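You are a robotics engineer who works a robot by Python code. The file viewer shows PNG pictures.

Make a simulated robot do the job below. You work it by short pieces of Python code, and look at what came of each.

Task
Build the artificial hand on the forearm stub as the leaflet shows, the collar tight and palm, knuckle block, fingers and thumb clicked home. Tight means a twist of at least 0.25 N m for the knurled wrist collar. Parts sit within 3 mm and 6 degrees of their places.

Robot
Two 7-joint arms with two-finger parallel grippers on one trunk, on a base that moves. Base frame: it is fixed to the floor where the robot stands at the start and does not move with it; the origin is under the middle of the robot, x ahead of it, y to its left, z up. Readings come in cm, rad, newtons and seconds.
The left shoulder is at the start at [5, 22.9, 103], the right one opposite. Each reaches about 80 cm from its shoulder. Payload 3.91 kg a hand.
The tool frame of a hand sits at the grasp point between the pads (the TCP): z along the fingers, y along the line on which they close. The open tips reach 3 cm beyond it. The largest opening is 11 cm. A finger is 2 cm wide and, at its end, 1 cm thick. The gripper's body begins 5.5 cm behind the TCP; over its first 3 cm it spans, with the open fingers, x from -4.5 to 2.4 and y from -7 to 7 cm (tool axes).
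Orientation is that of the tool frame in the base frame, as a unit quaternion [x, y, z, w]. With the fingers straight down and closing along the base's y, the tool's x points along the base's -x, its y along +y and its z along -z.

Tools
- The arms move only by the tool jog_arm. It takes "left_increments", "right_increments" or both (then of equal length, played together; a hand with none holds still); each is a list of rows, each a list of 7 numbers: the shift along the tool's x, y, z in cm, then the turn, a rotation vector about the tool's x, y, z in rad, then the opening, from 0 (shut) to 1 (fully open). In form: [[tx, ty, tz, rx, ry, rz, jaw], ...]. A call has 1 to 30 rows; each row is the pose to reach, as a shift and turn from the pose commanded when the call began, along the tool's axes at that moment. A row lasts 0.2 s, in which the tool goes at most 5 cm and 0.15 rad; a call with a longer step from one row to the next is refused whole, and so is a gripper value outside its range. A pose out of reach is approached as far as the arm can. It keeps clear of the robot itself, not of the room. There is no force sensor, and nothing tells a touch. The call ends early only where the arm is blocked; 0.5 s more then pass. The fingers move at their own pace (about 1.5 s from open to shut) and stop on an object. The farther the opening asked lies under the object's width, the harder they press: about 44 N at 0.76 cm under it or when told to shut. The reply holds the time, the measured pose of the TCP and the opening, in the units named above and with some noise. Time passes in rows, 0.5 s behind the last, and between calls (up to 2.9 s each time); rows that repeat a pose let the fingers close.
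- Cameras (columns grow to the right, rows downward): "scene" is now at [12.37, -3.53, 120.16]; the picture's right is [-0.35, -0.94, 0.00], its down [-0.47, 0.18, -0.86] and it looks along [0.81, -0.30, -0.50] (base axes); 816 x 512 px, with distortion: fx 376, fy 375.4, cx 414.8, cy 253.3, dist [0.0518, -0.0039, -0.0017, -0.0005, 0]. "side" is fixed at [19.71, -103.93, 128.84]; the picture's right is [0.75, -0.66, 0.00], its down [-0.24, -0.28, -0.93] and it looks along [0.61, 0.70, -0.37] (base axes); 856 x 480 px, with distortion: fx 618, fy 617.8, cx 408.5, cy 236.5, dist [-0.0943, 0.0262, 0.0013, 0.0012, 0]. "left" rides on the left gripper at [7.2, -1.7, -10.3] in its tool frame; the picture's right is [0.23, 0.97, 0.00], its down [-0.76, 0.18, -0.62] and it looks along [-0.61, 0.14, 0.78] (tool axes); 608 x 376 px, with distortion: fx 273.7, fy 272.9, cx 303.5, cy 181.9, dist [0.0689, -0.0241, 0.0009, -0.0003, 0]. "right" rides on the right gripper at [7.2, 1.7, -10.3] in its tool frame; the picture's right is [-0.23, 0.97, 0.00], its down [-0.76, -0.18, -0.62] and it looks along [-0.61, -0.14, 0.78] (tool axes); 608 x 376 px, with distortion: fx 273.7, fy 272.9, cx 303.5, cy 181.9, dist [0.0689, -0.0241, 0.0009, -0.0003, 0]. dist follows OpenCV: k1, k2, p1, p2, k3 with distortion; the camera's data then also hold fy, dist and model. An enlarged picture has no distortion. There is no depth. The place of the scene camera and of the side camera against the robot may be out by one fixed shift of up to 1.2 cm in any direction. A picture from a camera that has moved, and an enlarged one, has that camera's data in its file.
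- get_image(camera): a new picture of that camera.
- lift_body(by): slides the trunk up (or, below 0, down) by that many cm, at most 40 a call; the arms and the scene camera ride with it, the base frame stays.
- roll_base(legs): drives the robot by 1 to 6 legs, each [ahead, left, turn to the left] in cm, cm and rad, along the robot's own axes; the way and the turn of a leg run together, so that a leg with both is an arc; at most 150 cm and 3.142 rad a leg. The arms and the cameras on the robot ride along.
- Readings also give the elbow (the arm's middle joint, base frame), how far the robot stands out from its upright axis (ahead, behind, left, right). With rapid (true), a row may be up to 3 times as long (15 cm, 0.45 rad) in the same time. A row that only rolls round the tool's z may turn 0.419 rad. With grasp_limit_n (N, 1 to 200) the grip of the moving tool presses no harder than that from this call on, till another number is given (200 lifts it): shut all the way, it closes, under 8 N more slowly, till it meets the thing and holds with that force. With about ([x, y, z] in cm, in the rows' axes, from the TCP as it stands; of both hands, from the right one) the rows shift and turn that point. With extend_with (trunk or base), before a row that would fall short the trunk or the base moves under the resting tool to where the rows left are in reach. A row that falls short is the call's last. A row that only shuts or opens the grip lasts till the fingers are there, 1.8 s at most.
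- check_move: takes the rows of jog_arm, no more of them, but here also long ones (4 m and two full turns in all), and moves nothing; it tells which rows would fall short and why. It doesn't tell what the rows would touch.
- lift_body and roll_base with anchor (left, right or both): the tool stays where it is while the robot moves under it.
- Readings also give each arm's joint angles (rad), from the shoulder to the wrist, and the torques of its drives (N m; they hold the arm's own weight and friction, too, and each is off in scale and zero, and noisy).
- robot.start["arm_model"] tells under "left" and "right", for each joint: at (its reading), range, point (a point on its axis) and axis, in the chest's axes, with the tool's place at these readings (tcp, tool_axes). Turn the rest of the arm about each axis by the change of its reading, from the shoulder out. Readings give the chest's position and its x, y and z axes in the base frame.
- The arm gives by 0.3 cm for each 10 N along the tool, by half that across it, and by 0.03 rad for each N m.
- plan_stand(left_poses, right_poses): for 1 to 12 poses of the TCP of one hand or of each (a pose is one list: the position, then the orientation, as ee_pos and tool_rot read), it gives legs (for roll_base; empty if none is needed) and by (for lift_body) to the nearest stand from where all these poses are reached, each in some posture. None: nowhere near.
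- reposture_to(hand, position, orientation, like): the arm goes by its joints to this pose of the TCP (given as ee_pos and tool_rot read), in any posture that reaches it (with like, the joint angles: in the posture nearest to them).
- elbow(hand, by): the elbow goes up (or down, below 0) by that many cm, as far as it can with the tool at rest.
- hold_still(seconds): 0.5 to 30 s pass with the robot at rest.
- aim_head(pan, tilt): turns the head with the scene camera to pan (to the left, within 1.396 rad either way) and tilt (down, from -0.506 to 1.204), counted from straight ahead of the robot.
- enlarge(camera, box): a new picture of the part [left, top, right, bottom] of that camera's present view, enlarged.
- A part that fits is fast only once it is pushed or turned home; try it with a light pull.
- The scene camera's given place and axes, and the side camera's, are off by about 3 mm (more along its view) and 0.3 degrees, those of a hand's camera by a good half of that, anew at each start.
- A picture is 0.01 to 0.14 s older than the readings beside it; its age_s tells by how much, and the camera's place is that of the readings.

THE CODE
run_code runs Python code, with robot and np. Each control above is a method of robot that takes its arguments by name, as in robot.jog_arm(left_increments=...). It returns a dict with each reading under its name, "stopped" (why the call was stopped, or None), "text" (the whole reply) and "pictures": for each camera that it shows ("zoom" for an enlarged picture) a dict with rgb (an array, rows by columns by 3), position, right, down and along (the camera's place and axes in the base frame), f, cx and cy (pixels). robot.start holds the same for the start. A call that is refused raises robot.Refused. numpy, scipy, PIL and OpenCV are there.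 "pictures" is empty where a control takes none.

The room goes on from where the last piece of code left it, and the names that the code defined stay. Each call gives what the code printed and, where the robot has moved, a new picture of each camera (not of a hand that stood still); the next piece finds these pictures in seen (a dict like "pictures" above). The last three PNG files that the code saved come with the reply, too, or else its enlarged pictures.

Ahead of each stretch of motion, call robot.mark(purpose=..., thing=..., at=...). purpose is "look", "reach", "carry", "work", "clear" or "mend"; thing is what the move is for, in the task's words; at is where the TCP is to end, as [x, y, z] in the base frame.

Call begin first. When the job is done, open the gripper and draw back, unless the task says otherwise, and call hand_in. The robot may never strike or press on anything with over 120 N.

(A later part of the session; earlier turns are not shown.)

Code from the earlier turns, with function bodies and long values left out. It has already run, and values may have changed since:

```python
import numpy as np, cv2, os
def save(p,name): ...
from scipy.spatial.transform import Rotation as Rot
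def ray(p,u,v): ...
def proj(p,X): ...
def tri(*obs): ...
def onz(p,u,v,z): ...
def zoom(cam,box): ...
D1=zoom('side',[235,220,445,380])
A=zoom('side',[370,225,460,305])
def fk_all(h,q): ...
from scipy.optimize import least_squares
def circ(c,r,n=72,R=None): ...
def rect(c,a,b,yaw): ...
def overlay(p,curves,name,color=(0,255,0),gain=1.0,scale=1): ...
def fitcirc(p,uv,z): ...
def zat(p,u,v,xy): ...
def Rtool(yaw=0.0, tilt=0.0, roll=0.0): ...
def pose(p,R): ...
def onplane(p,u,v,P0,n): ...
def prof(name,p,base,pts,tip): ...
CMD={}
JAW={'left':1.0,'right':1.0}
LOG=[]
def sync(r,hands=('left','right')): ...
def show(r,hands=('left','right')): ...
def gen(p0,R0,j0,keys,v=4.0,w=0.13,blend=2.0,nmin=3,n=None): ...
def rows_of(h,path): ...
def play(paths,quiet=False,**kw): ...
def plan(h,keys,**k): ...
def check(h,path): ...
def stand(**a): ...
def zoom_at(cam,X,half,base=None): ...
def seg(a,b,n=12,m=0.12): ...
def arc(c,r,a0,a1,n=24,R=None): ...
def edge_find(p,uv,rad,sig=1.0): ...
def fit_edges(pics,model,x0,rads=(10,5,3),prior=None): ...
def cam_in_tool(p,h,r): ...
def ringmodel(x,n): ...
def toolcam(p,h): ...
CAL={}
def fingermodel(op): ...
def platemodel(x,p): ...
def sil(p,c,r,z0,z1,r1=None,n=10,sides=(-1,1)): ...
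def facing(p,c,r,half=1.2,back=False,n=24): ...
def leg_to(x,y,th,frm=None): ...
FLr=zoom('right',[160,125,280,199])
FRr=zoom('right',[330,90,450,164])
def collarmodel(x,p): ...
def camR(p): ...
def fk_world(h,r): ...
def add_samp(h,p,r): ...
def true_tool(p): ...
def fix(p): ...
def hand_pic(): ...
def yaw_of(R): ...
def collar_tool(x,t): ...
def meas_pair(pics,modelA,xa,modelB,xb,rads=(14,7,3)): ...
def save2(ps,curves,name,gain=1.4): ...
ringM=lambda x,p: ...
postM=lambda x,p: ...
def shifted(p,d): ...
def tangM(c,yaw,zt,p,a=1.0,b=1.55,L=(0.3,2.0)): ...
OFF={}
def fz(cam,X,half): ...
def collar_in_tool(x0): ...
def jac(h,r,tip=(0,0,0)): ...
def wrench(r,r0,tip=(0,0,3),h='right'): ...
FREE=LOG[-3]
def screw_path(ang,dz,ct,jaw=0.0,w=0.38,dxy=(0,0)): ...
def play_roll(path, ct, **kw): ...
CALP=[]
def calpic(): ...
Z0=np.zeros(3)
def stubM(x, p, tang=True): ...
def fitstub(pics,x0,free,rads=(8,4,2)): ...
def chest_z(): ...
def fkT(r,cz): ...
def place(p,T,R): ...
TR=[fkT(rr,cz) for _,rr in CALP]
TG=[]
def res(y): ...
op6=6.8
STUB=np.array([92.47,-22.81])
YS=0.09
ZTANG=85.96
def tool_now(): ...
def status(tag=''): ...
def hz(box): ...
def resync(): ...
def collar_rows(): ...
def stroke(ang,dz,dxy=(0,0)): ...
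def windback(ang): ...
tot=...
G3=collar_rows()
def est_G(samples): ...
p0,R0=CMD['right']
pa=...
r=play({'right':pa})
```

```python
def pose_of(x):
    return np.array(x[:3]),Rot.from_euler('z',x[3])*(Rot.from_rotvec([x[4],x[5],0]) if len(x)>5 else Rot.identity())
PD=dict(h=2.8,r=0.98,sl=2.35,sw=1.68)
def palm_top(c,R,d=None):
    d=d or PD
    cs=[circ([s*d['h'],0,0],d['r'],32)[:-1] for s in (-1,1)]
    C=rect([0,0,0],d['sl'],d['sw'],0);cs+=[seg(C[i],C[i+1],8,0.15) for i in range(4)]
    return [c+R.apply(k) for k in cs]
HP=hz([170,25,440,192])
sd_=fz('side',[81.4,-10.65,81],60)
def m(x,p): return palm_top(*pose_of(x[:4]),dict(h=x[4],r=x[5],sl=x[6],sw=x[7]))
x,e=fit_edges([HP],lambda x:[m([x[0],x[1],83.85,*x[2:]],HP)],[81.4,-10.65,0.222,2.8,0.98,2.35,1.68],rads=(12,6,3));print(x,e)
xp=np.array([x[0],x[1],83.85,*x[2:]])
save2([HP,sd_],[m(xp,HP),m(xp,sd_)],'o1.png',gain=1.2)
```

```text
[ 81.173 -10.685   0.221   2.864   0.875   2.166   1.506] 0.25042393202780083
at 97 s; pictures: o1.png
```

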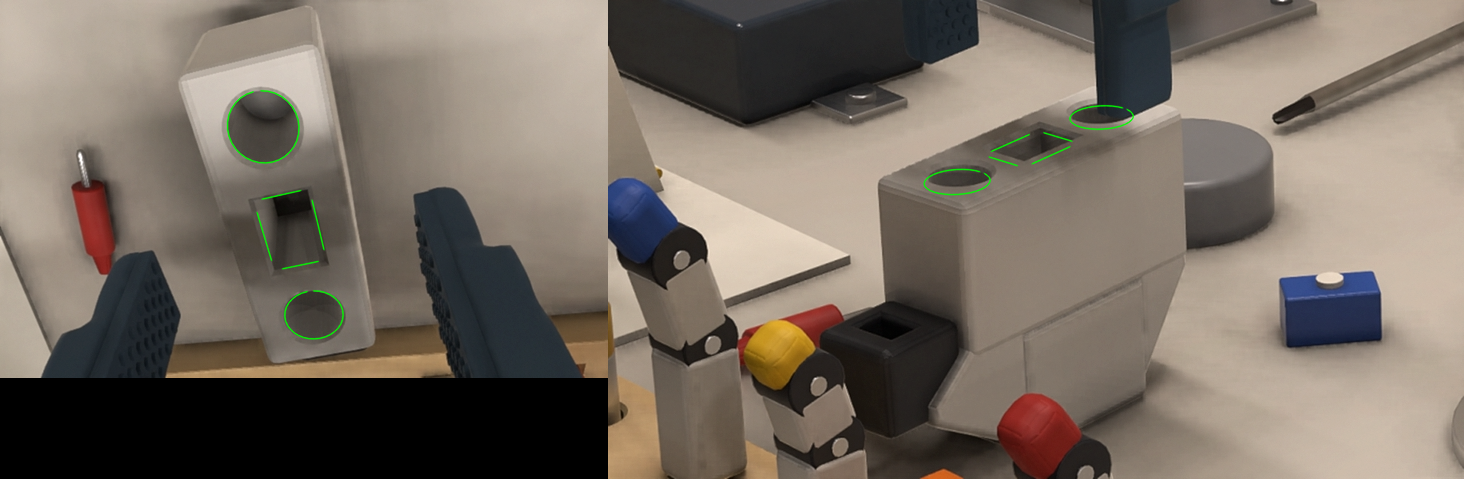

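```python
PD=dict(h=2.83,r=0.865,sl=2.14,sw=1.48)
robot.mark(purpose='reach',thing='palm',at=[81.2,-10.6,83.0])
T,R=tool_now();err=T-CMD['right'][0]
g=np.array([81.2,-10.69,83.0])+0.07*np.array([-np.sin(0.221),np.cos(0.221),0])
pa=plan('right',[(g-err,Rtool(0.224-np.pi),0.47)],v=2.2)
r=play({'right':pa+[(pa[-1][0],pa[-1][1],0.47),(pa[-1][0],pa[-1][1],0.0)]},grasp_limit_n=200);T,R=status()
robot.mark(purpose='carry',thing='palm',at=[92.47,-22.81,90.4])
p0,R0=CMD['right'];Rd=Rtool(YS-np.pi/2)
pa=plan('right',[(p0+[0,0,11.5],None,0),([92.47,-22.81,96.5],Rd,0),([92.47,-22.81,94.0],Rd,0)],blend=3)
check('right',pa)
```

```text
t 99.1 stopped None base [34.69, -13.14, 0.084] chest [34.98, -13.03, 119.16]
right [ 81.04 -10.53  83.03] open 3.36 err [-0.057  0.077 -0.02 ] rot [ 0.     0.    -0.004]
   q [ 1.29   0.223 -1.733  1.388 -1.81   1.306  1.086] tau [13.83 -0.5   5.66  0.82 -0.08 -0.07  0.06] elbow [71.31, -37.59, 110.06]
 FK [ 80.983 -10.527  83.103] err [-0.114  0.081  0.053] rot [-0.0001, -0.0022, -0.0043]
right 17 rows: every row is in reach
at 99 s; pictures: scene, right, side
```

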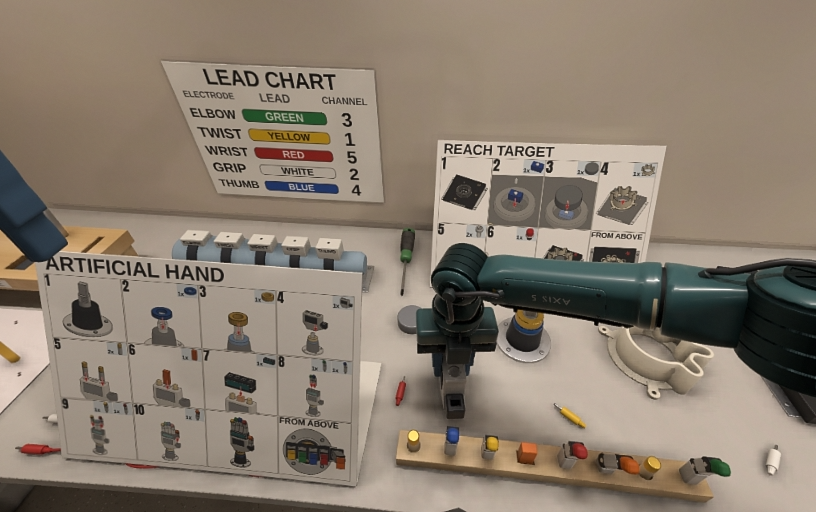

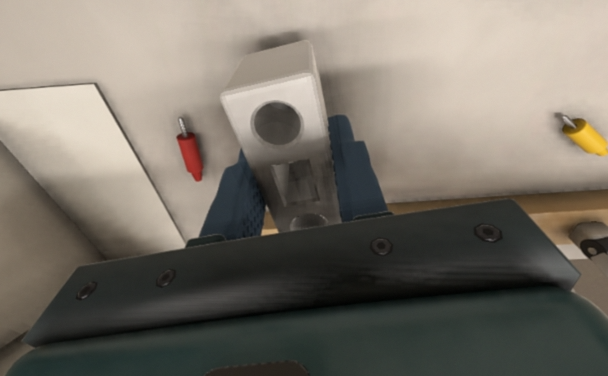

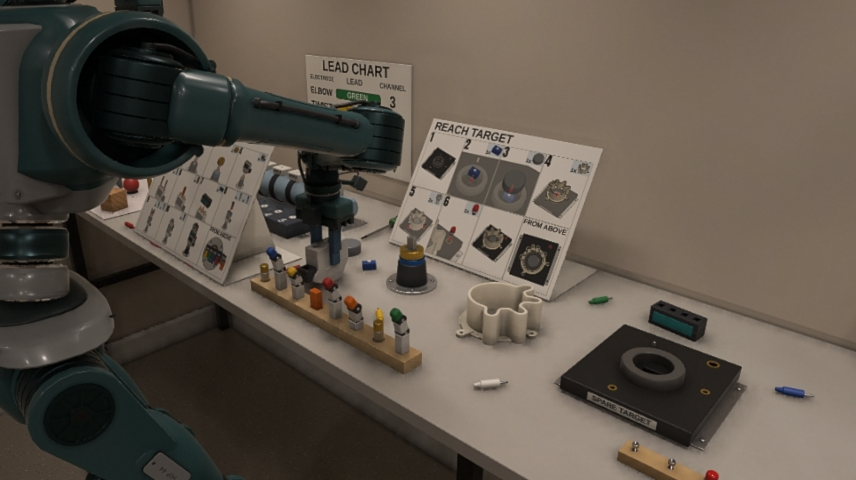

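```python
def palm_fit(T,R,x0,name=None):
    H=place(zoom('right',[170,65,450,238]),T,R)
    def m(x):
        cs=palm_top(*pose_of(x));return [cs[1]]+cs[2:]
    x,e=fit_edges([H],lambda x:[m(x)],x0,rads=(8,4,2))
    if name: overlay(H,palm_top(*pose_of(x)),name,gain=1.2)
    return x,e,H
T,R=tool_now()
x,e,HPg=palm_fit(T,R,[81.2,-10.65,83.87,0.221],'o1.png');print(x,e)
c,Rp=pose_of(x)
PIN=(R.inv().apply(c-T),R.inv()*Rp);print(PIN[0],PIN[1].as_euler('xyz'))
def tool_for(part_in,c,Rp):
    R=Rp*part_in[1].inv();return np.array(c)-R.apply(part_in[0]),R
RPALM=Rot.from_euler('z',YS+np.pi/2)
Th,Rd=tool_for(PIN,[STUB[0],STUB[1],ZTANG+7.92+0.6],RPALM);print(Th)
robot.mark(purpose='carry',thing='palm',at=[float(Th[0]),float(Th[1]),90.4])
p0,R0=CMD['right']
pa=plan('right',[(p0+[0,0,11.8],None,0),(Th+[0,0,2.6],Rd,0),(Th,Rd,0)],blend=2.5)
r=play({'right':pa});T,R=status()
Zs=fz('scene',[92.4,-22.7,88],60);Zd=fz('side',[92.4,-22.7,88],70)
```

```text
[ 81.259 -10.554  84.17    0.237] 0.4891946607924542
[ 0.266  0.088 -1.066] [-3.141 -0.002 -0.017]
[ 92.403 -23.079  93.413]
t 103.0 stopped None base [34.69, -13.14, 0.084] chest [34.77, -13.14, 119.07]
right [ 92.45 -22.99  93.3 ] open 3.36 err [ 0.047  0.089 -0.113] rot [-0.002  0.    -0.002]
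   q [ 1.475  0.435 -1.632  1.201 -1.614  1.445 -0.785] tau [15.78 -0.03  6.24 -0.17  0.05 -0.06  0.04] elbow [71.27, -44.27, 116.2]
 FK [ 92.42  -22.979  93.377] err [ 0.017  0.1   -0.036] rot [-0.0014, 0.0018, -0.0012]
at 103 s; pictures: scene, right, side, o1.png
```

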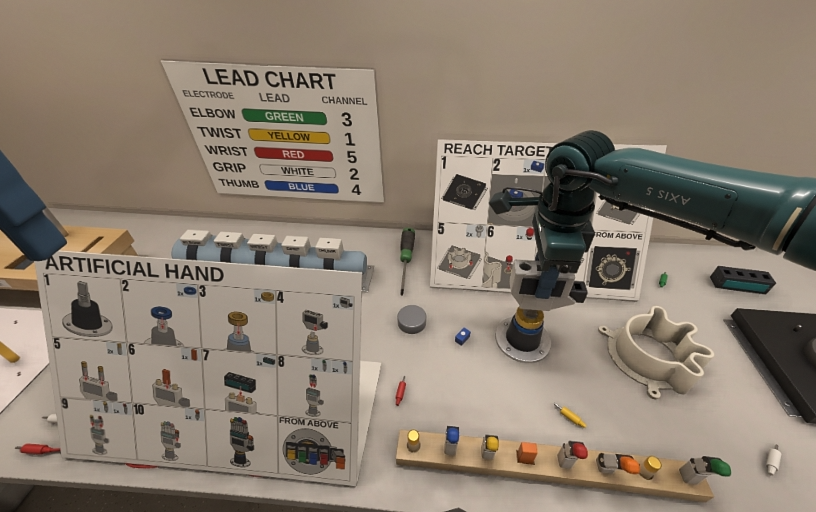

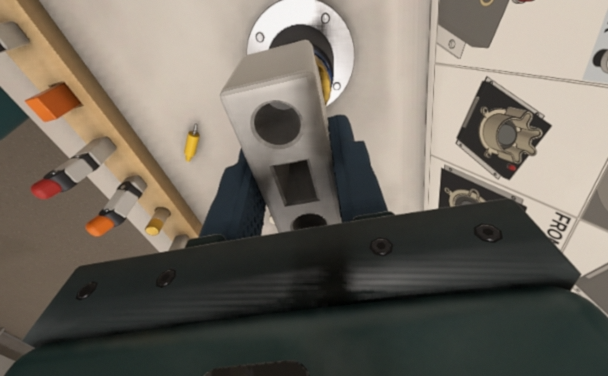

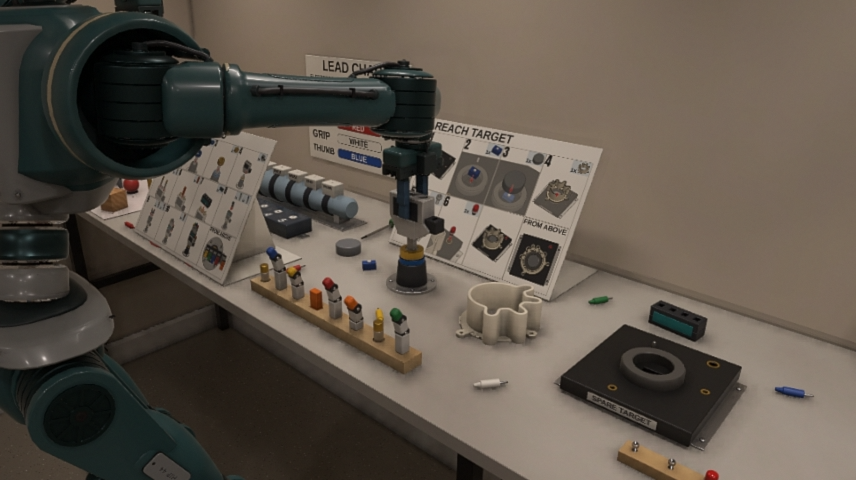

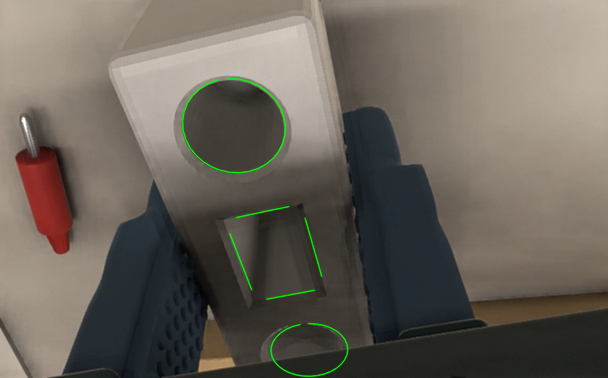

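```python
XST=np.array([92.47,-22.81,76.345,5.0,85.96,0.09,1.0,1.55])
def calib_off(p,off0,tang=True,plate=True):
    d=np.array([92.47,-22.81,80])-p['position'];d/=np.linalg.norm(d);a=np.cross(d,[0,0,1]);a/=np.linalg.norm(a);b=np.cross(d,a)
    def m(y):
        s=np.array(off0)+a*y[0]+b*y[1]+d*y[2];X=XST.copy();X[:2]-=s[:2];X[2]-=s[2];X[4]-=s[2]
        cs=stubM(X,p,tang);cs=cs if plate else cs[1:]
        if plate: cs=[facing(p,X[:3],5.0,1.75,n=40)]+cs[1:]
        return [cs]
    y,e=fit_edges([p],m,[0,0,0],rads=(10,5,3),prior=[1,1,0.05]);return np.array(off0)+a*y[0]+b*y[1]+d*y[2],e,m(y)[0]
o,e,cs=calib_off(A,[0.42,-0.27,0.35]);print(o,e);OFF['side']=o
Sraw=zoom_at('scene',[92.3,-22.8,80],55)
o2,e,cs2=calib_off(Sraw,[0.2,0.1,0.3],tang=False);print(o2,e);OFF['scene']=o2
save2([A,Sraw],[cs,cs2],'o1.png')
Zs=fz('scene',[92.4,-22.7,89],65);Zd=fz('side',[92.4,-22.7,89],75)
def box(c,R,a,b,z0,z1):
    t=rect([0,0,z1],a,b,0);u=rect([0,0,z0],a,b,0)
    return [c+R.apply(k) for k in [t,u]+[np.array([t[i],u[i]]) for i in range(4)]]
T,R=tool_now();cp=T+R.apply([0.33,0.07,-0.9]);Rp=R*Rot.from_euler('x',np.pi)
print(cp)
tg=box(np.array([*STUB,ZTANG]),Rot.from_euler('z',YS),1.0,1.55,-2.5,0)
save2([Zs,Zd],[box(cp,Rp,8.6,3.3,-4.2,0)+box(cp,Rp,4,3.3,-8.05,-4.2)+tg]*2,'o2.png')
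```

```text
[-1.274 -2.093  1.436] 0.7968756141088804
[0.093 0.179 0.205] 0.25277464814717804
[ 92.467 -22.646  94.277]
at 103 s; pictures: o1.png, o2.png
```

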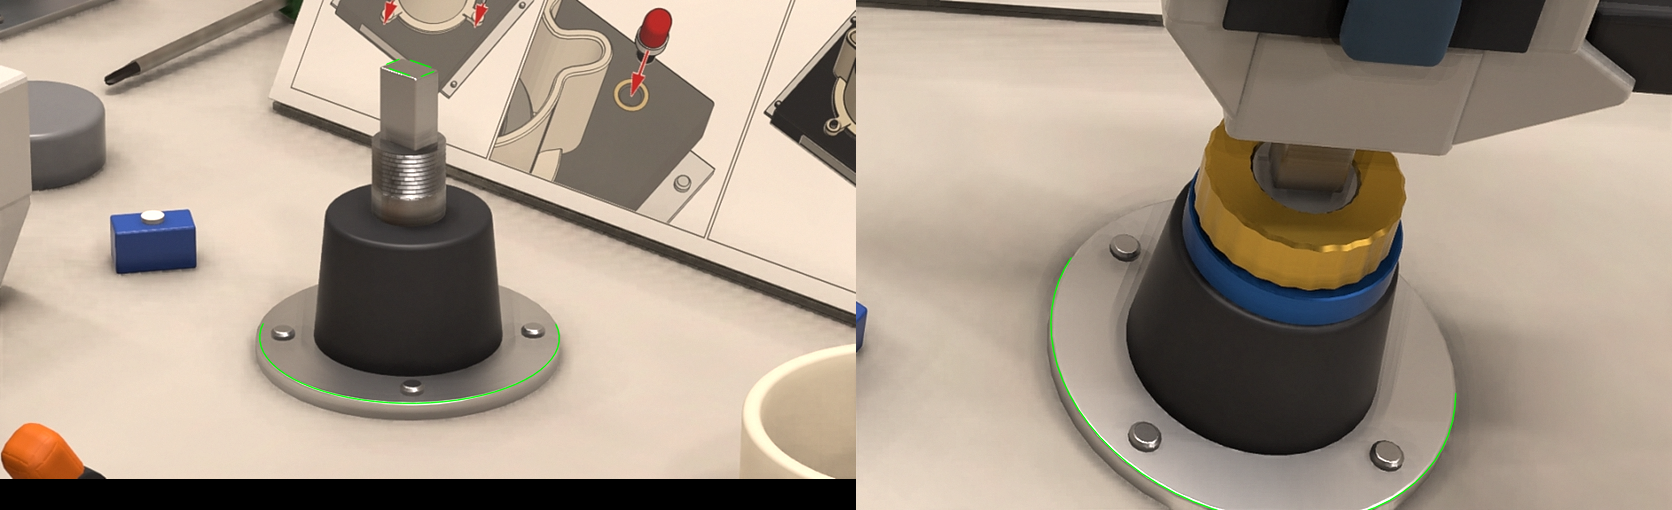

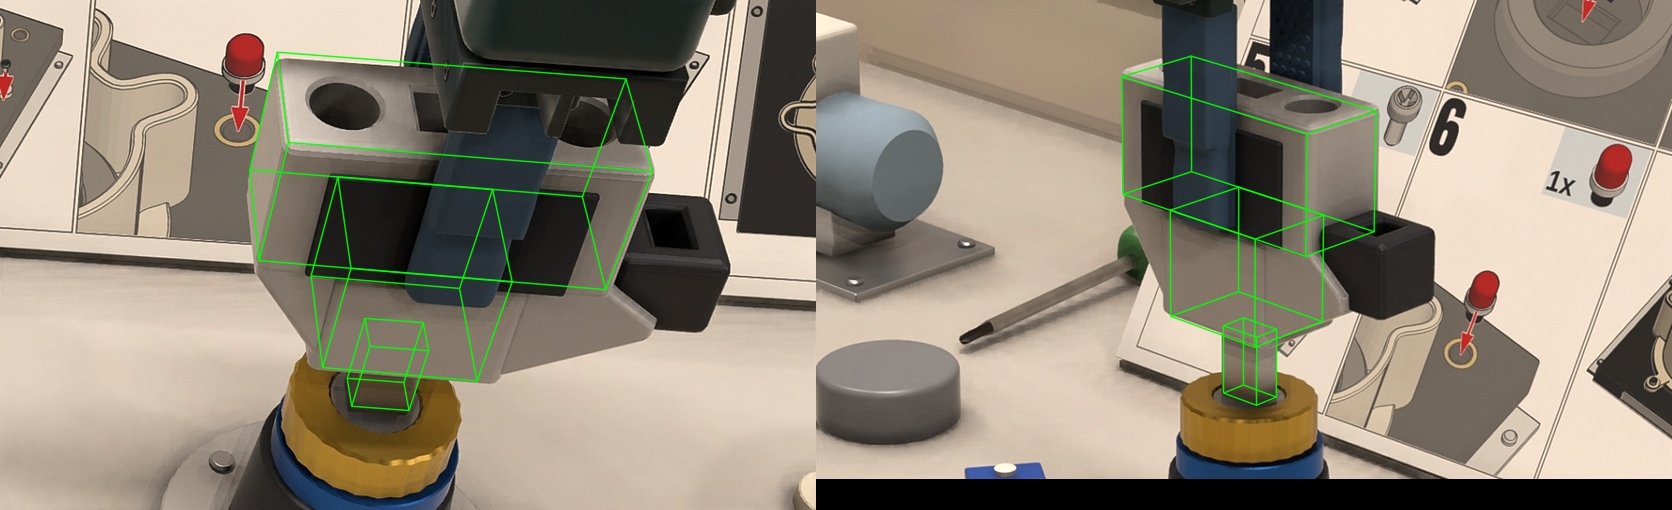

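```python
RP=4.94
def res(y):
    CAL['right']=y[:6];X=np.array([y[9],y[10],y[11],RP,y[12],y[13],y[14],y[15]]);o=[]
    for (z,_),(T,R),ts in zip(CALP[1:],TR[1:],TG[1:]):
        p=place(z,T,R)
        for c,(q,n,ok) in zip(stubM(X,p),ts): o.append((((proj(p,c)-q)*n).sum(1))[ok]*0.2)
    yy=op6/2+y[6];w=1+y[7];zt=3+y[8]
    a=toolcam(FLr,'right');b=toolcam(FRr,'right')
    o.append(np.r_[proj(a,[w,-yy,zt])[0]-[360,64],proj(a,[-w,-yy,zt])[0]-[425,211],proj(b,[w,yy,zt])[0]-[159,103]]/1.0)
    o.append(np.r_[(y[:3]-[0.15,0,-0.05])/0.17,y[3:6]/0.003,(y[6]-0.04)/0.04,y[7]/0.03,y[8]/0.05])
    return np.concatenate(o)
f=least_squares(res,np.r_[CAL['right'],0.05,0,0,92.47,-22.8,76.3,85.9,0.09,1.0,1.55],loss='soft_l1');print(np.round(f.x,4).tolist(),np.median(np.abs(f.fun[:-15]))/0.2,f.fun[-15:])
CAL['right']=f.x[:6];y=f.x
XST=np.array([y[9],y[10],y[11],RP,y[12],0.09,y[14],y[15]]);STUB=XST[:2].copy();ZTANG=XST[4]
def calib_off(p,off0,tang=True):
    d=np.array([92.47,-22.81,80])-p['position'];d/=np.linalg.norm(d);a=np.cross(d,[0,0,1]);a/=np.linalg.norm(a);b=np.cross(d,a)
    def m(y):
        s=np.array(off0)+a*y[0]+b*y[1];X=XST.copy();X[:2]-=s[:2];X[2]-=s[2];X[4]-=s[2]
        cs=stubM(X,p,tang)
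        if tang: cs+=tangM(X[:2],0.09,X[4],p,X[6],X[7])
        return [cs]
    y,e=fit_edges([p],m,[0,0],rads=(10,5,3));return np.array(off0)+a*y[0]+b*y[1],e,m(y)[0]
o,e,cs=calib_off(A,[0.42,-0.22,0.35]);print(o,e);OFF['side']=o
o2,e,cs2=calib_off(Sraw,[0.3,0.1,0.2],tang=False);print(o2,e);OFF['scene']=o2
save2([A,Sraw],[cs,cs2],'o1.png')
T,R=tool_now()
HPn=place(zoom('right',[170,65,450,238]),T,R)
def palm_in(c,R): return [c+R.apply(k) for k in [circ([2.83,0,-0.12],0.855,32)[:-1],circ([2.83,0,0],0.975,32)[:-1]]]
x,e=fit_edges([HPn],lambda x:[palm_in(np.array(x),R*Rot.from_euler('x',np.pi))],T+R.apply([0.28,0.07,-0.95]),rads=(4,2));print(x,e,R.inv().apply(x-T))
cp=x;Rp=R*Rot.from_euler('x',np.pi)
overlay(HPn,palm_in(cp,Rp)+palm_top(cp-[0,0,0.12],Rp),'o3.png')
Zs=fz('scene',[92.4,-22.7,89],65);Zd=fz('side',[92.4,-22.7,89],75)
tg=box(np.array([*STUB,ZTANG]),Rot.from_euler('z',YS),XST[6],XST[7],-2.5,0)
save2([Zs,Zd],[box(cp,Rp,8.6,3.3,-4.2,0)+box(cp,Rp,4.8,3.3,-8.0,-4.2)+tg]*2,'o2.png')
```

```text
[0.1113, 0.261, 0.1469, -0.0004, -0.0002, -0.0028, 0.0698, -0.0176, -0.0116, 92.4554, -22.7987, 76.4247, 85.9205, 0.0975, 0.9795, 1.5219] 0.5081240285591136 [-0.198  0.218  0.118 -0.026 -0.324 -0.247 -0.228  1.535  1.158 -0.135 -0.077 -0.919  0.745 -0.588 -0.232]
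[ 0.425 -0.212  0.371] 1.0977966704440452
[0.248 0.153 0.145] 0.4300387754855578
[ 92.432 -22.817  94.118] 0.9372645274111342 [ 0.161  0.022 -0.741]
at 103 s; pictures: o1.png, o3.png, o2.png
```

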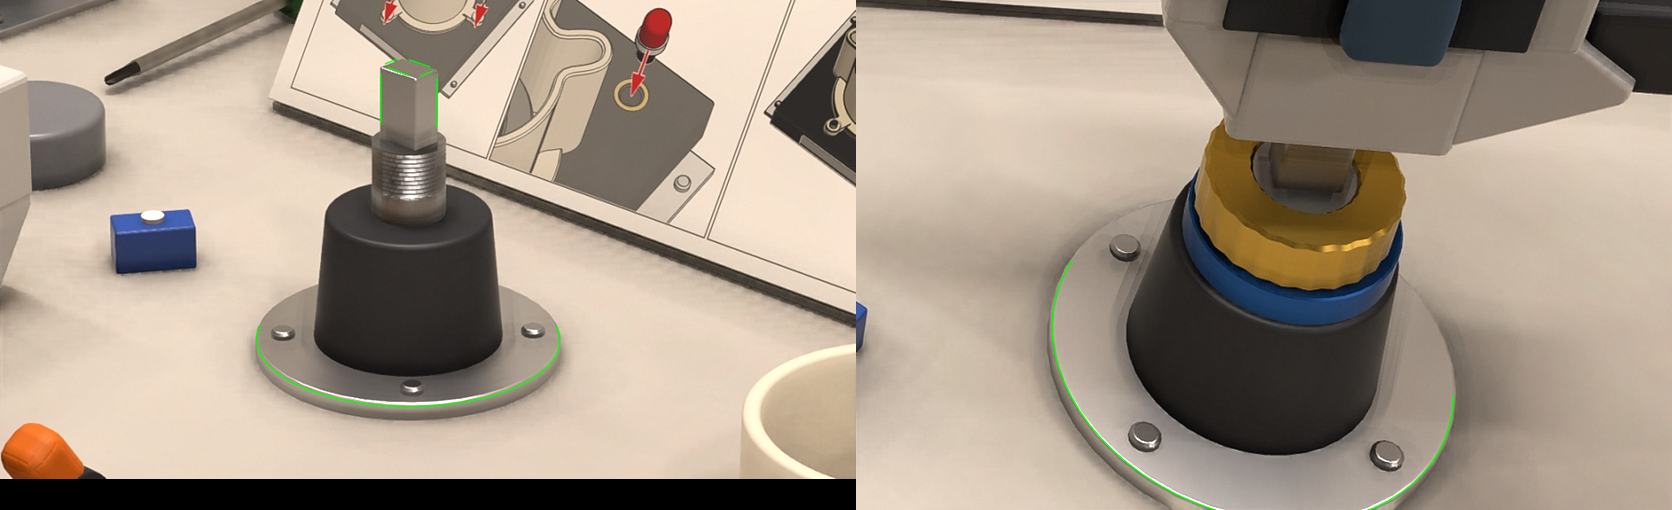

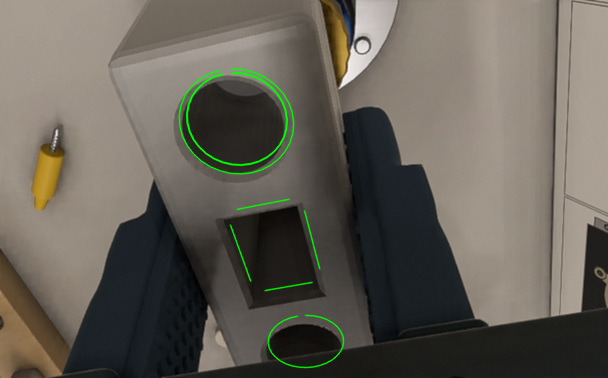

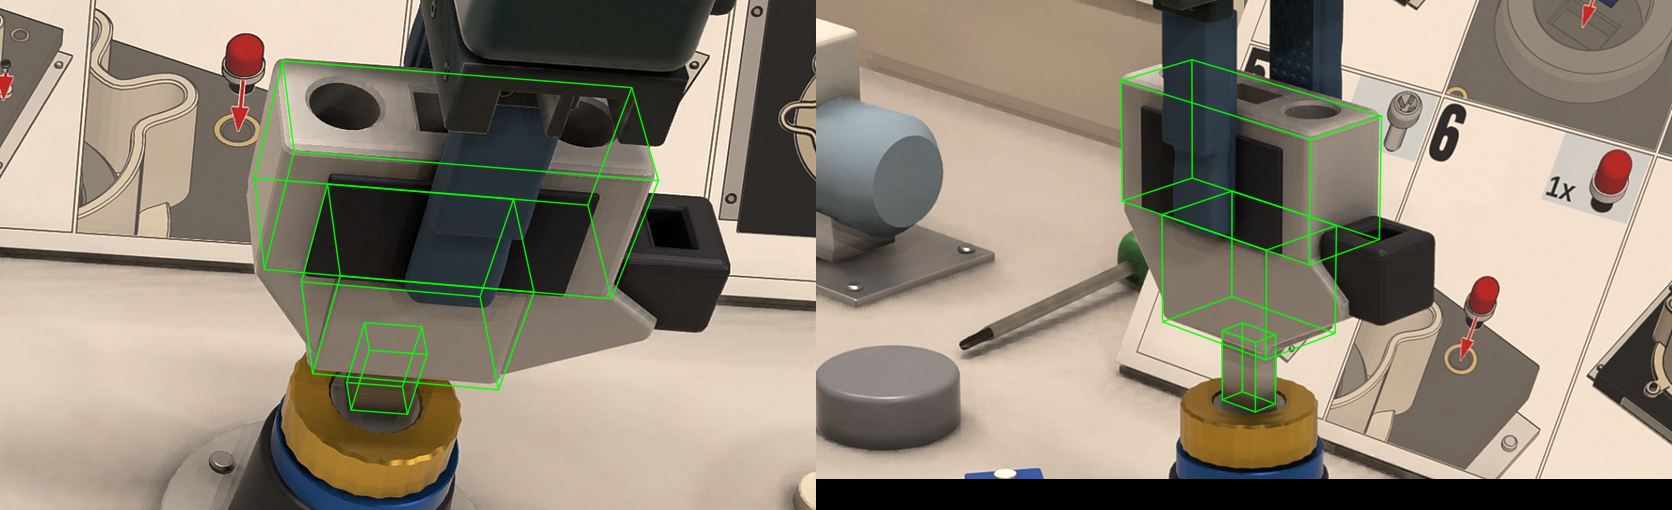

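```python
zt=94.27
P=np.array([onz(HPn,u,v,zt) for u,v in [(217,219),(303,203),(326,295),(250,309)]]);print(P.mean(0),[np.linalg.norm(P[i]-P[i-1]).round(2) for i in range(4)])
print(fitcirc(HPn,[(174,128),(292,130),(228,75),(238,183),(190,92),(277,168)],zt))
print(fitcirc(Zs,[(305,100),(386,108),(345,76),(345,133)],zt),fitcirc(Zd,[(1283-816,107),(1340-816,109),(1312-816,99),(1312-816,118)],zt))
print('edges',onz(HPn,113,69,zt-0.1),onz(HPn,310,12,zt-0.1),onz(HPn,230,375,zt-0.1))
def vert_edges(c,yaw,p,a,b,z0,z1):
    C=rect([c[0],c[1],0],a,b,yaw)[:4];uv=proj(p,C+[0,0,z1]);v=proj(p,C[0]+[0,0,z1-1])[0]-uv[0];n=np.array([-v[1],v[0]]);s=uv@n
    return [seg(C[i]+[0,0,z0],C[i]+[0,0,z1],10,0) for i in (s.argmin(),s.argmax())]
x,e=fit_edges([Zs,Zd],lambda x:[vert_edges(x,YS+np.pi/2,p,x[2],3.2,zt-3.0,zt-0.6) for p in (Zs,Zd)],[92.46,-22.7,8.5],rads=(6,3));print(x,e)
save2([Zs,Zd],[vert_edges(x,YS+np.pi/2,p,x[2],3.2,zt-3.0,zt-0.6) for p in (Zs,Zd)],'o2.png')
```

```text
[ 92.393 -22.908  94.27 ] [np.float64(2.39), np.float64(1.66), np.float64(2.35), np.float64(1.65)]
(array([ 92.179, -20.075,  94.27 ]), np.float64(0.998808331541653), np.float64(0.014957015225605219))
(array([ 92.239, -19.904,  94.27 ]), np.float64(1.0154686411740614), np.float64(0.03512561845734896)) (array([ 92.897, -25.33 ,  94.27 ]), np.float64(0.9488554737107242), np.float64(0.03277886933301344))
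edges [ 90.492 -18.729  94.17 ] [ 93.726 -18.341  94.17 ] [ 90.732 -26.303  94.17 ]
[ 92.534 -22.72    8.708] 0.7156349293695199
at 103 s; pictures: o2.png
```

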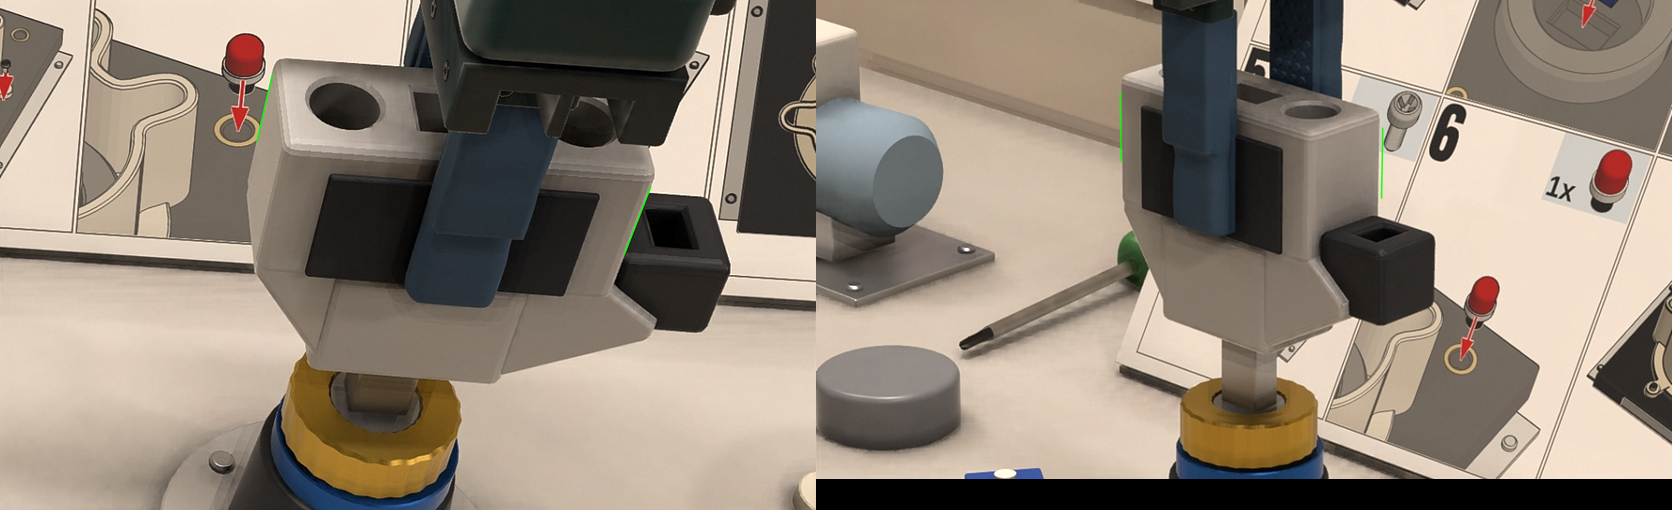

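```python
def down(dz,dxy=(0,0),v=0.7,tip=(0,0,3),dR=None,free=None,first=0.3):
    p0,R0=CMD['right'];R1=R0 if dR is None else dR*R0;j=JAW['right']
    keys=[(p0+[dxy[0],dxy[1],-dz],R1,j)]
    if (np.linalg.norm(dxy)>0.12 or dR is not None) and dz>2*first: keys=[(p0+[dxy[0],dxy[1],-first],R1,j)]+keys
    r=play({'right':plan('right',keys,v=v,blend=0.2)},quiet=True);T,R=status('down %.2f'%dz)
    F=wrench(r,free or FREE,tip);print('    F',F[:3],'M',F[3:],'open',r['right_opening'],r['stopped']);return T,R,F
FREE=LOG[-1]
robot.mark(purpose='carry',thing='palm',at=[92.4,-23.0,90.5])
T,R,F=down(1.3,(-0.05,-0.05),v=0.5,tip=(0,0,7))
if F[2]<7:
    robot.mark(purpose='work',thing='palm',at=[92.4,-23.0,90.5])
    T,R,F=down(1.9,v=0.6,tip=(0,0,7))
Zd=fz('side',[92.4,-22.7,86],55)
```

```text
down 1.30 FK [ 92.436 -23.008  92.249] err [0.083 0.121 0.136] rot [0.0029, -0.0043, 0.0021]
    F [1.27  1.665 1.732] M [-0.053  0.017  0.04 ] open 3.36 None
down 1.90 FK [ 92.527 -23.024  90.79 ] err [0.175 0.105 0.577] rot [0.0009, -0.0008, -0.0003]
    F [ 1.936  0.44  12.596] M [-0.074 -0.004 -0.125] open 3.36 None
at 106 s; pictures: scene, right, side, 295_zoom.png
```

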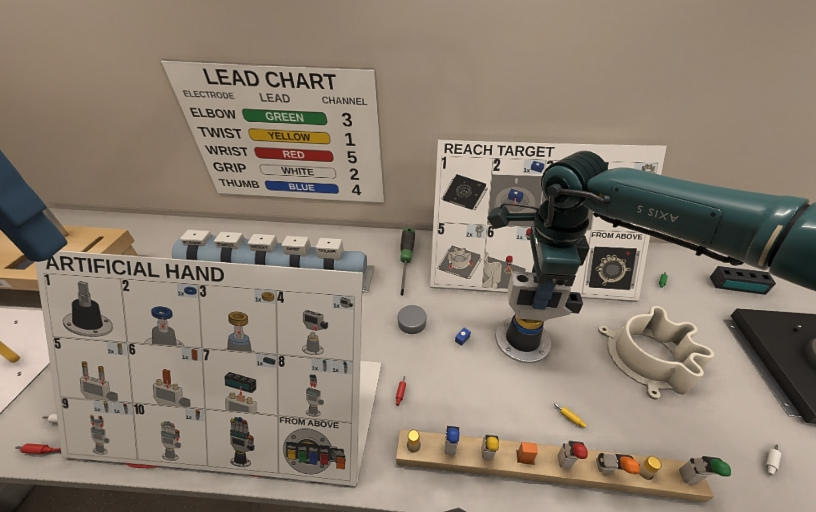

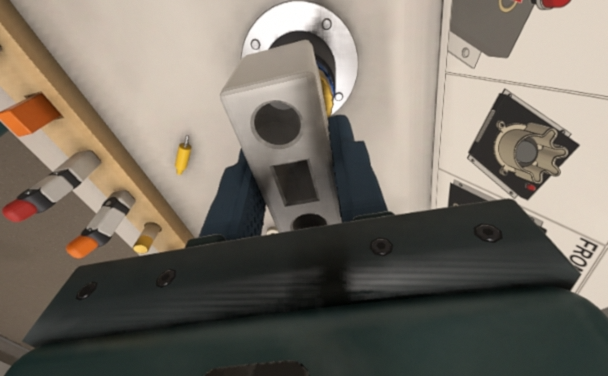

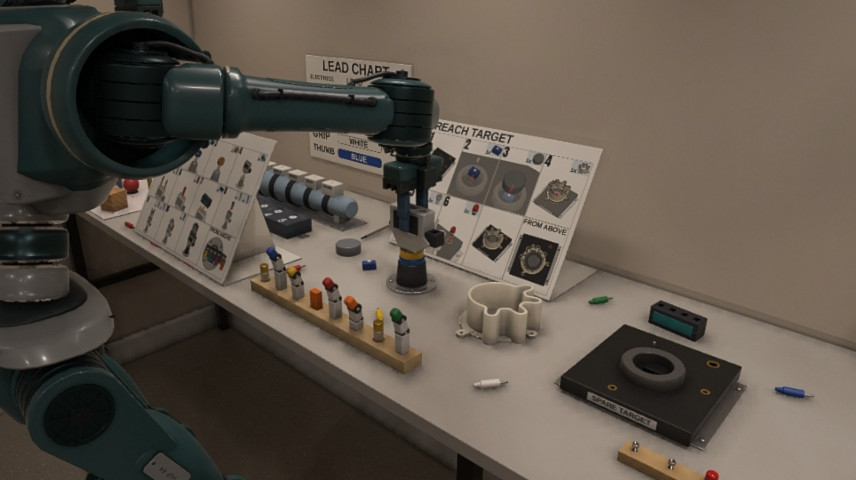

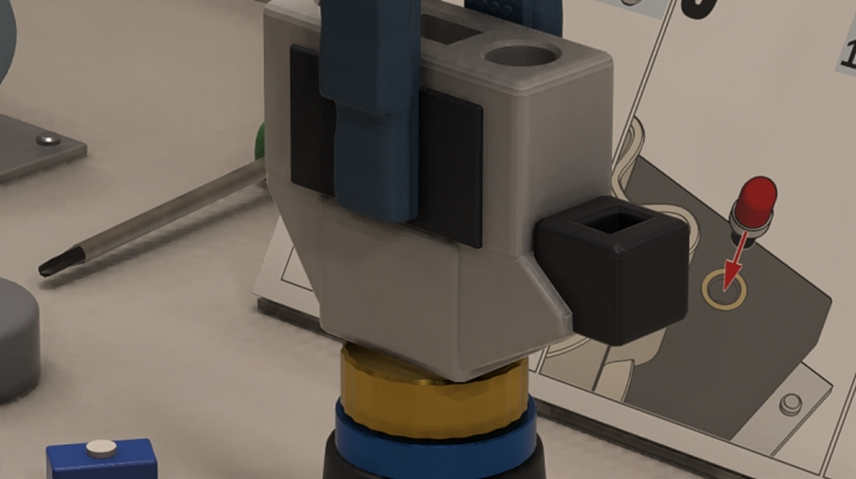

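```python
T,R,F=down(0.55,(0.03,0),v=0.3,tip=(0,0,7))
Zd2=fz('side',[92.4,-22.7,86],55)
```

```text
down 0.55 FK [ 92.643 -23.126  90.759] err [0.261 0.003 1.095] rot [-0.0017, 0.0005, -0.0013]
    F [-1.007 -0.333 19.576] M [0.052 0.055 0.107] open 3.36 None
at 107 s; pictures: scene, side, 300_zoom.png
```

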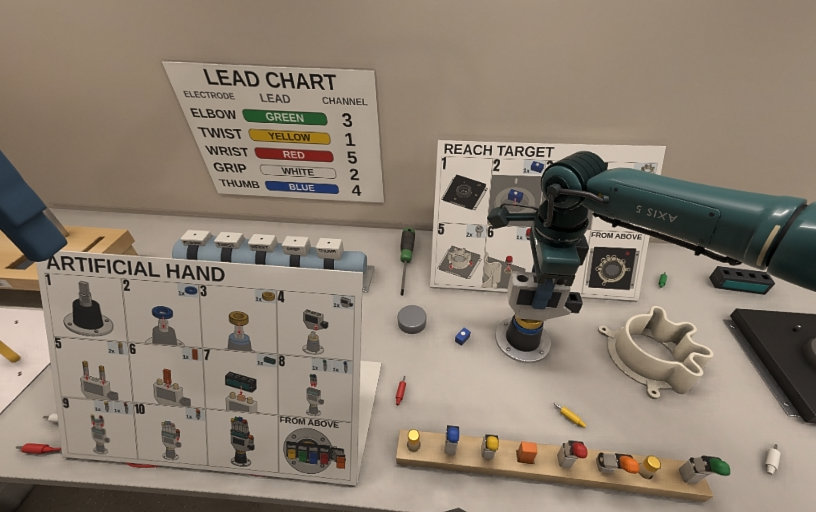

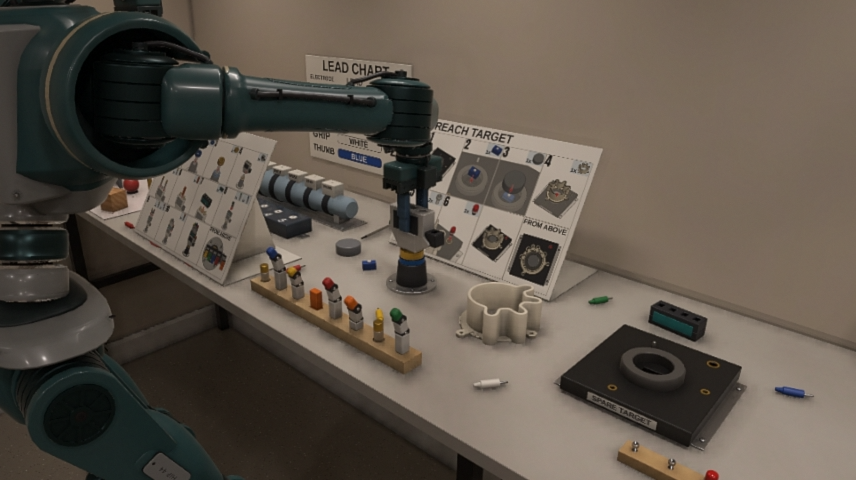

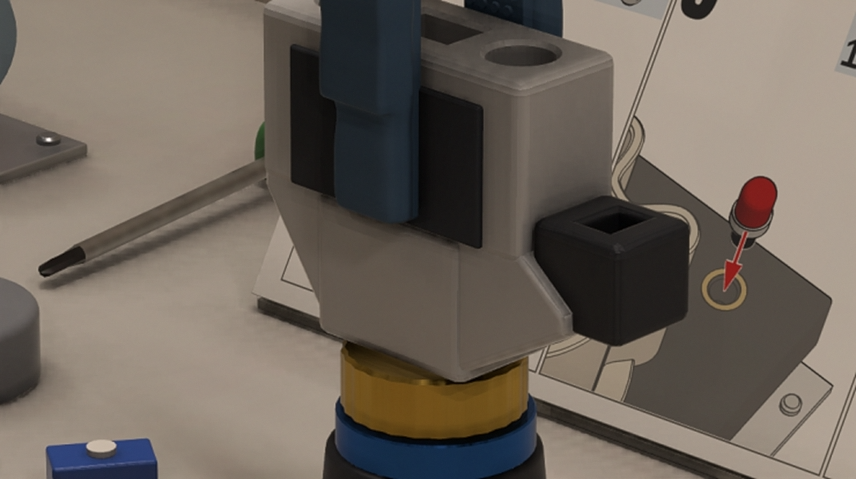

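```python
Zg=fz('side',[92.4,-22.7,83.5],30)
exs=np.array([np.cos(YS),np.sin(YS),0]);eys=np.array([-np.sin(YS),np.cos(YS),0])
S3=np.array([*STUB,0])
for u,v in [(330,336),(400,359),(450,376)]: print('palm bottom',onplane(Zd2,u,v,S3-1.55*exs,exs))
print('collar top (G3)',zat(shifted(G3,OFF['side']),422,140,STUB),'tang top',zat(shifted(G3,OFF['side']),422,16,STUB))
print('palm top',onplane(Zd2,523,52,S3,exs))
d0=fitcirc(shifted(D1,OFF['side']),[(349,79),(379,77),(364,73),(364,84)],83.9);print(d0)
print('on table: top',onplane(sd_,958-608,178,[81.2,-10.69,0],[-np.sin(.221),np.cos(.221),0]),'bottom',onplane(sd_,1100-608,417,np.array([81.2,-10.69,0])-1.6*np.array([-np.sin(.221),np.cos(.221),0]),[-np.sin(.221),np.cos(.221),0]))
```

```text
palm bottom [ 90.729 -20.919  83.608]
palm bottom [ 90.943 -23.289  83.688]
palm bottom [ 91.093 -24.944  83.728]
collar top (G3) [ 92.49  -22.83   83.465] tang top [ 92.487 -22.827  85.862]
palm top [ 92.714 -25.67   91.797]
(array([ 78.846, -11.055,  83.9  ]), np.float64(0.945055010898699), np.float64(0.01760993253570564))
on table: top [ 78.44  -11.31   83.932] bottom [ 82.068 -12.135  75.982]
at 107 s; pictures: 303_zoom.png
```

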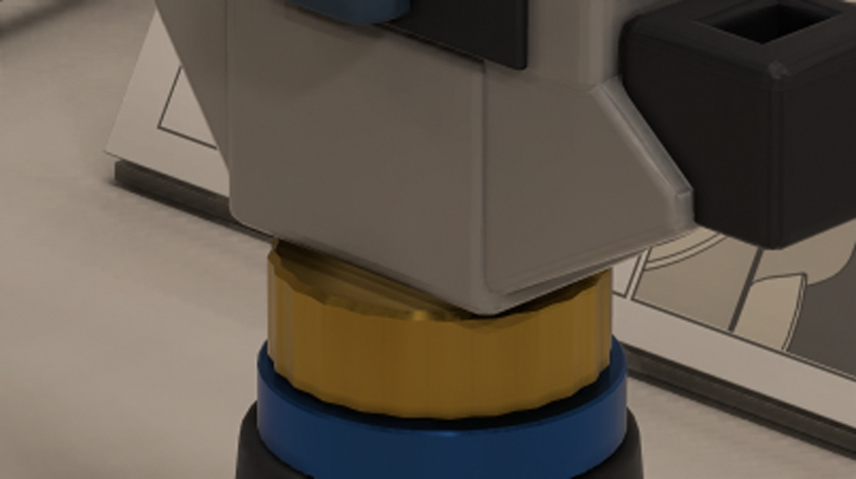

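```python
T,R,F=down(-1.5,(0.03,0),v=0.6,tip=(0,0,7))
Zg2=fz('side',[92.4,-22.7,83.5],30)
```

```text
down -1.50 FK [ 92.415 -23.086  90.762] err [ 0.002  0.043 -0.401] rot [0.0004, 0.0003, -0.0013]
    F [ 1.888  2.689 -5.248] M [-0.022 -0.021 -0.085] open 3.36 None
at 108 s; pictures: scene, side, 307_zoom.png
```

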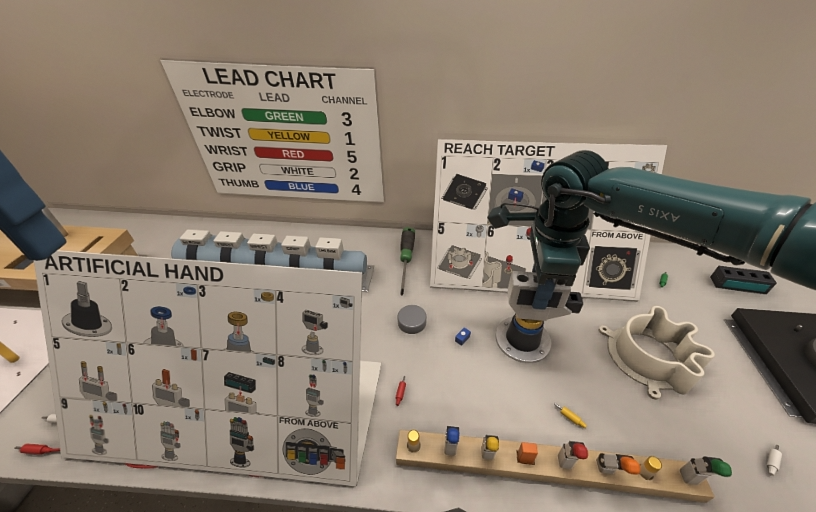

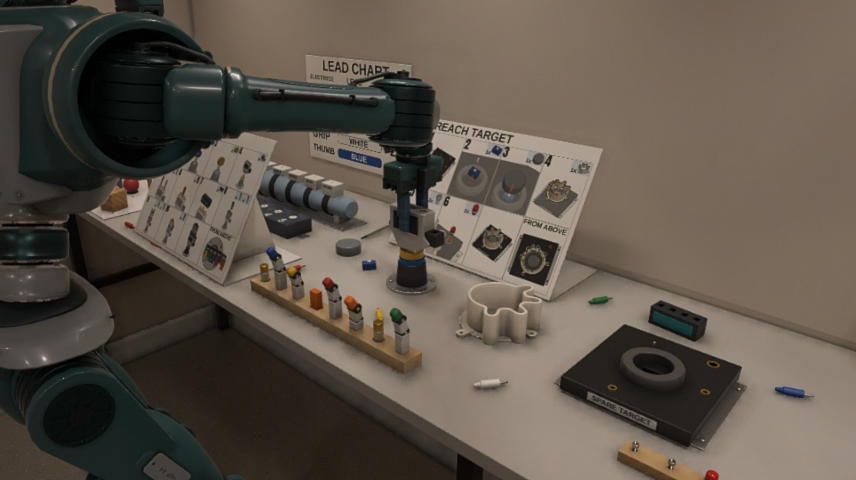

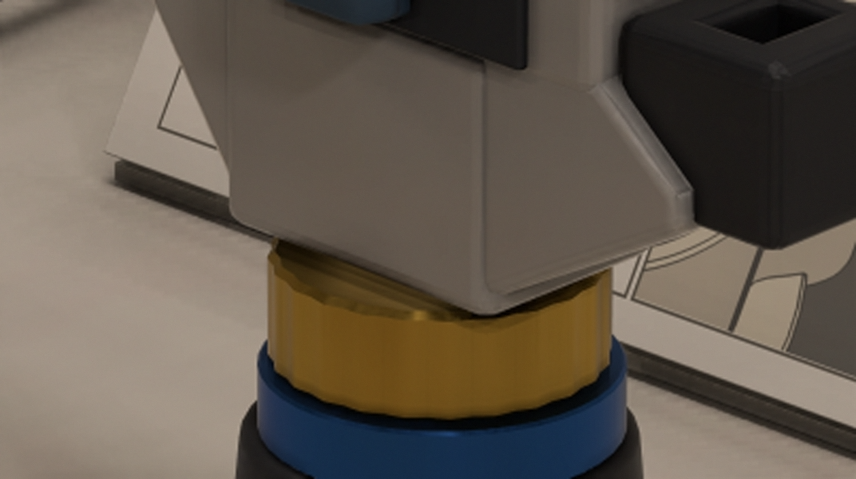

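```python
robot.mark(purpose='clear',thing='palm',at=[92.4,-23.0,96.5])
p0,R0=CMD['right'];p0=p0+[0,0,-0.35]
r=play({'right':[(p0,R0,0.0),(p0,R0,0.47)]},quiet=True);T,R=status()
HPs=hz([170,65,450,238])
Zs=fz('scene',[92.4,-22.7,89],65)
robot.mark(purpose='reach',thing='pin',at=[69.5,-6.6,83.05])
pa=plan('right',[(p0+[0,0,6],None,0.47),([74,-10,94],Rtool(0.55),0.36),([69.5,-6.6,91],Rtool(0.8),0.33),([69.5,-6.6,85.6],None,0.33)],blend=3)
check('right',pa)
r=play({'right':pa});T,R=status()
Hp=hz([220,40,400,151])
```

```text
FK [ 92.416 -23.16   90.751] err [ 0.004 -0.031 -0.062] rot [-0.0007, 0.0018, -0.0015]
right 23 rows: every row is in reach
t 113.5 stopped None base [34.68, -13.14, 0.084] chest [34.8, -13.02, 118.92]
right [69.58 -6.61 85.46] open 3.68 err [ 0.08 -0.01 -0.14] rot [-0.005  0.002 -0.003]
   q [ 1.368  0.147 -1.824  1.73  -1.819  1.333 -2.215] tau [12.05 -0.36  5.88  1.1  -0.13 -0.13  0.12] elbow [72.05, -35.61, 111.99]
 FK [69.559 -6.574 85.481] err [ 0.059  0.026 -0.119] rot [-0.0037, 0.0011, -0.0019]
at 114 s; pictures: scene, right, side, 312_zoom.png, 314_zoom.png, 319_zoom.png
```

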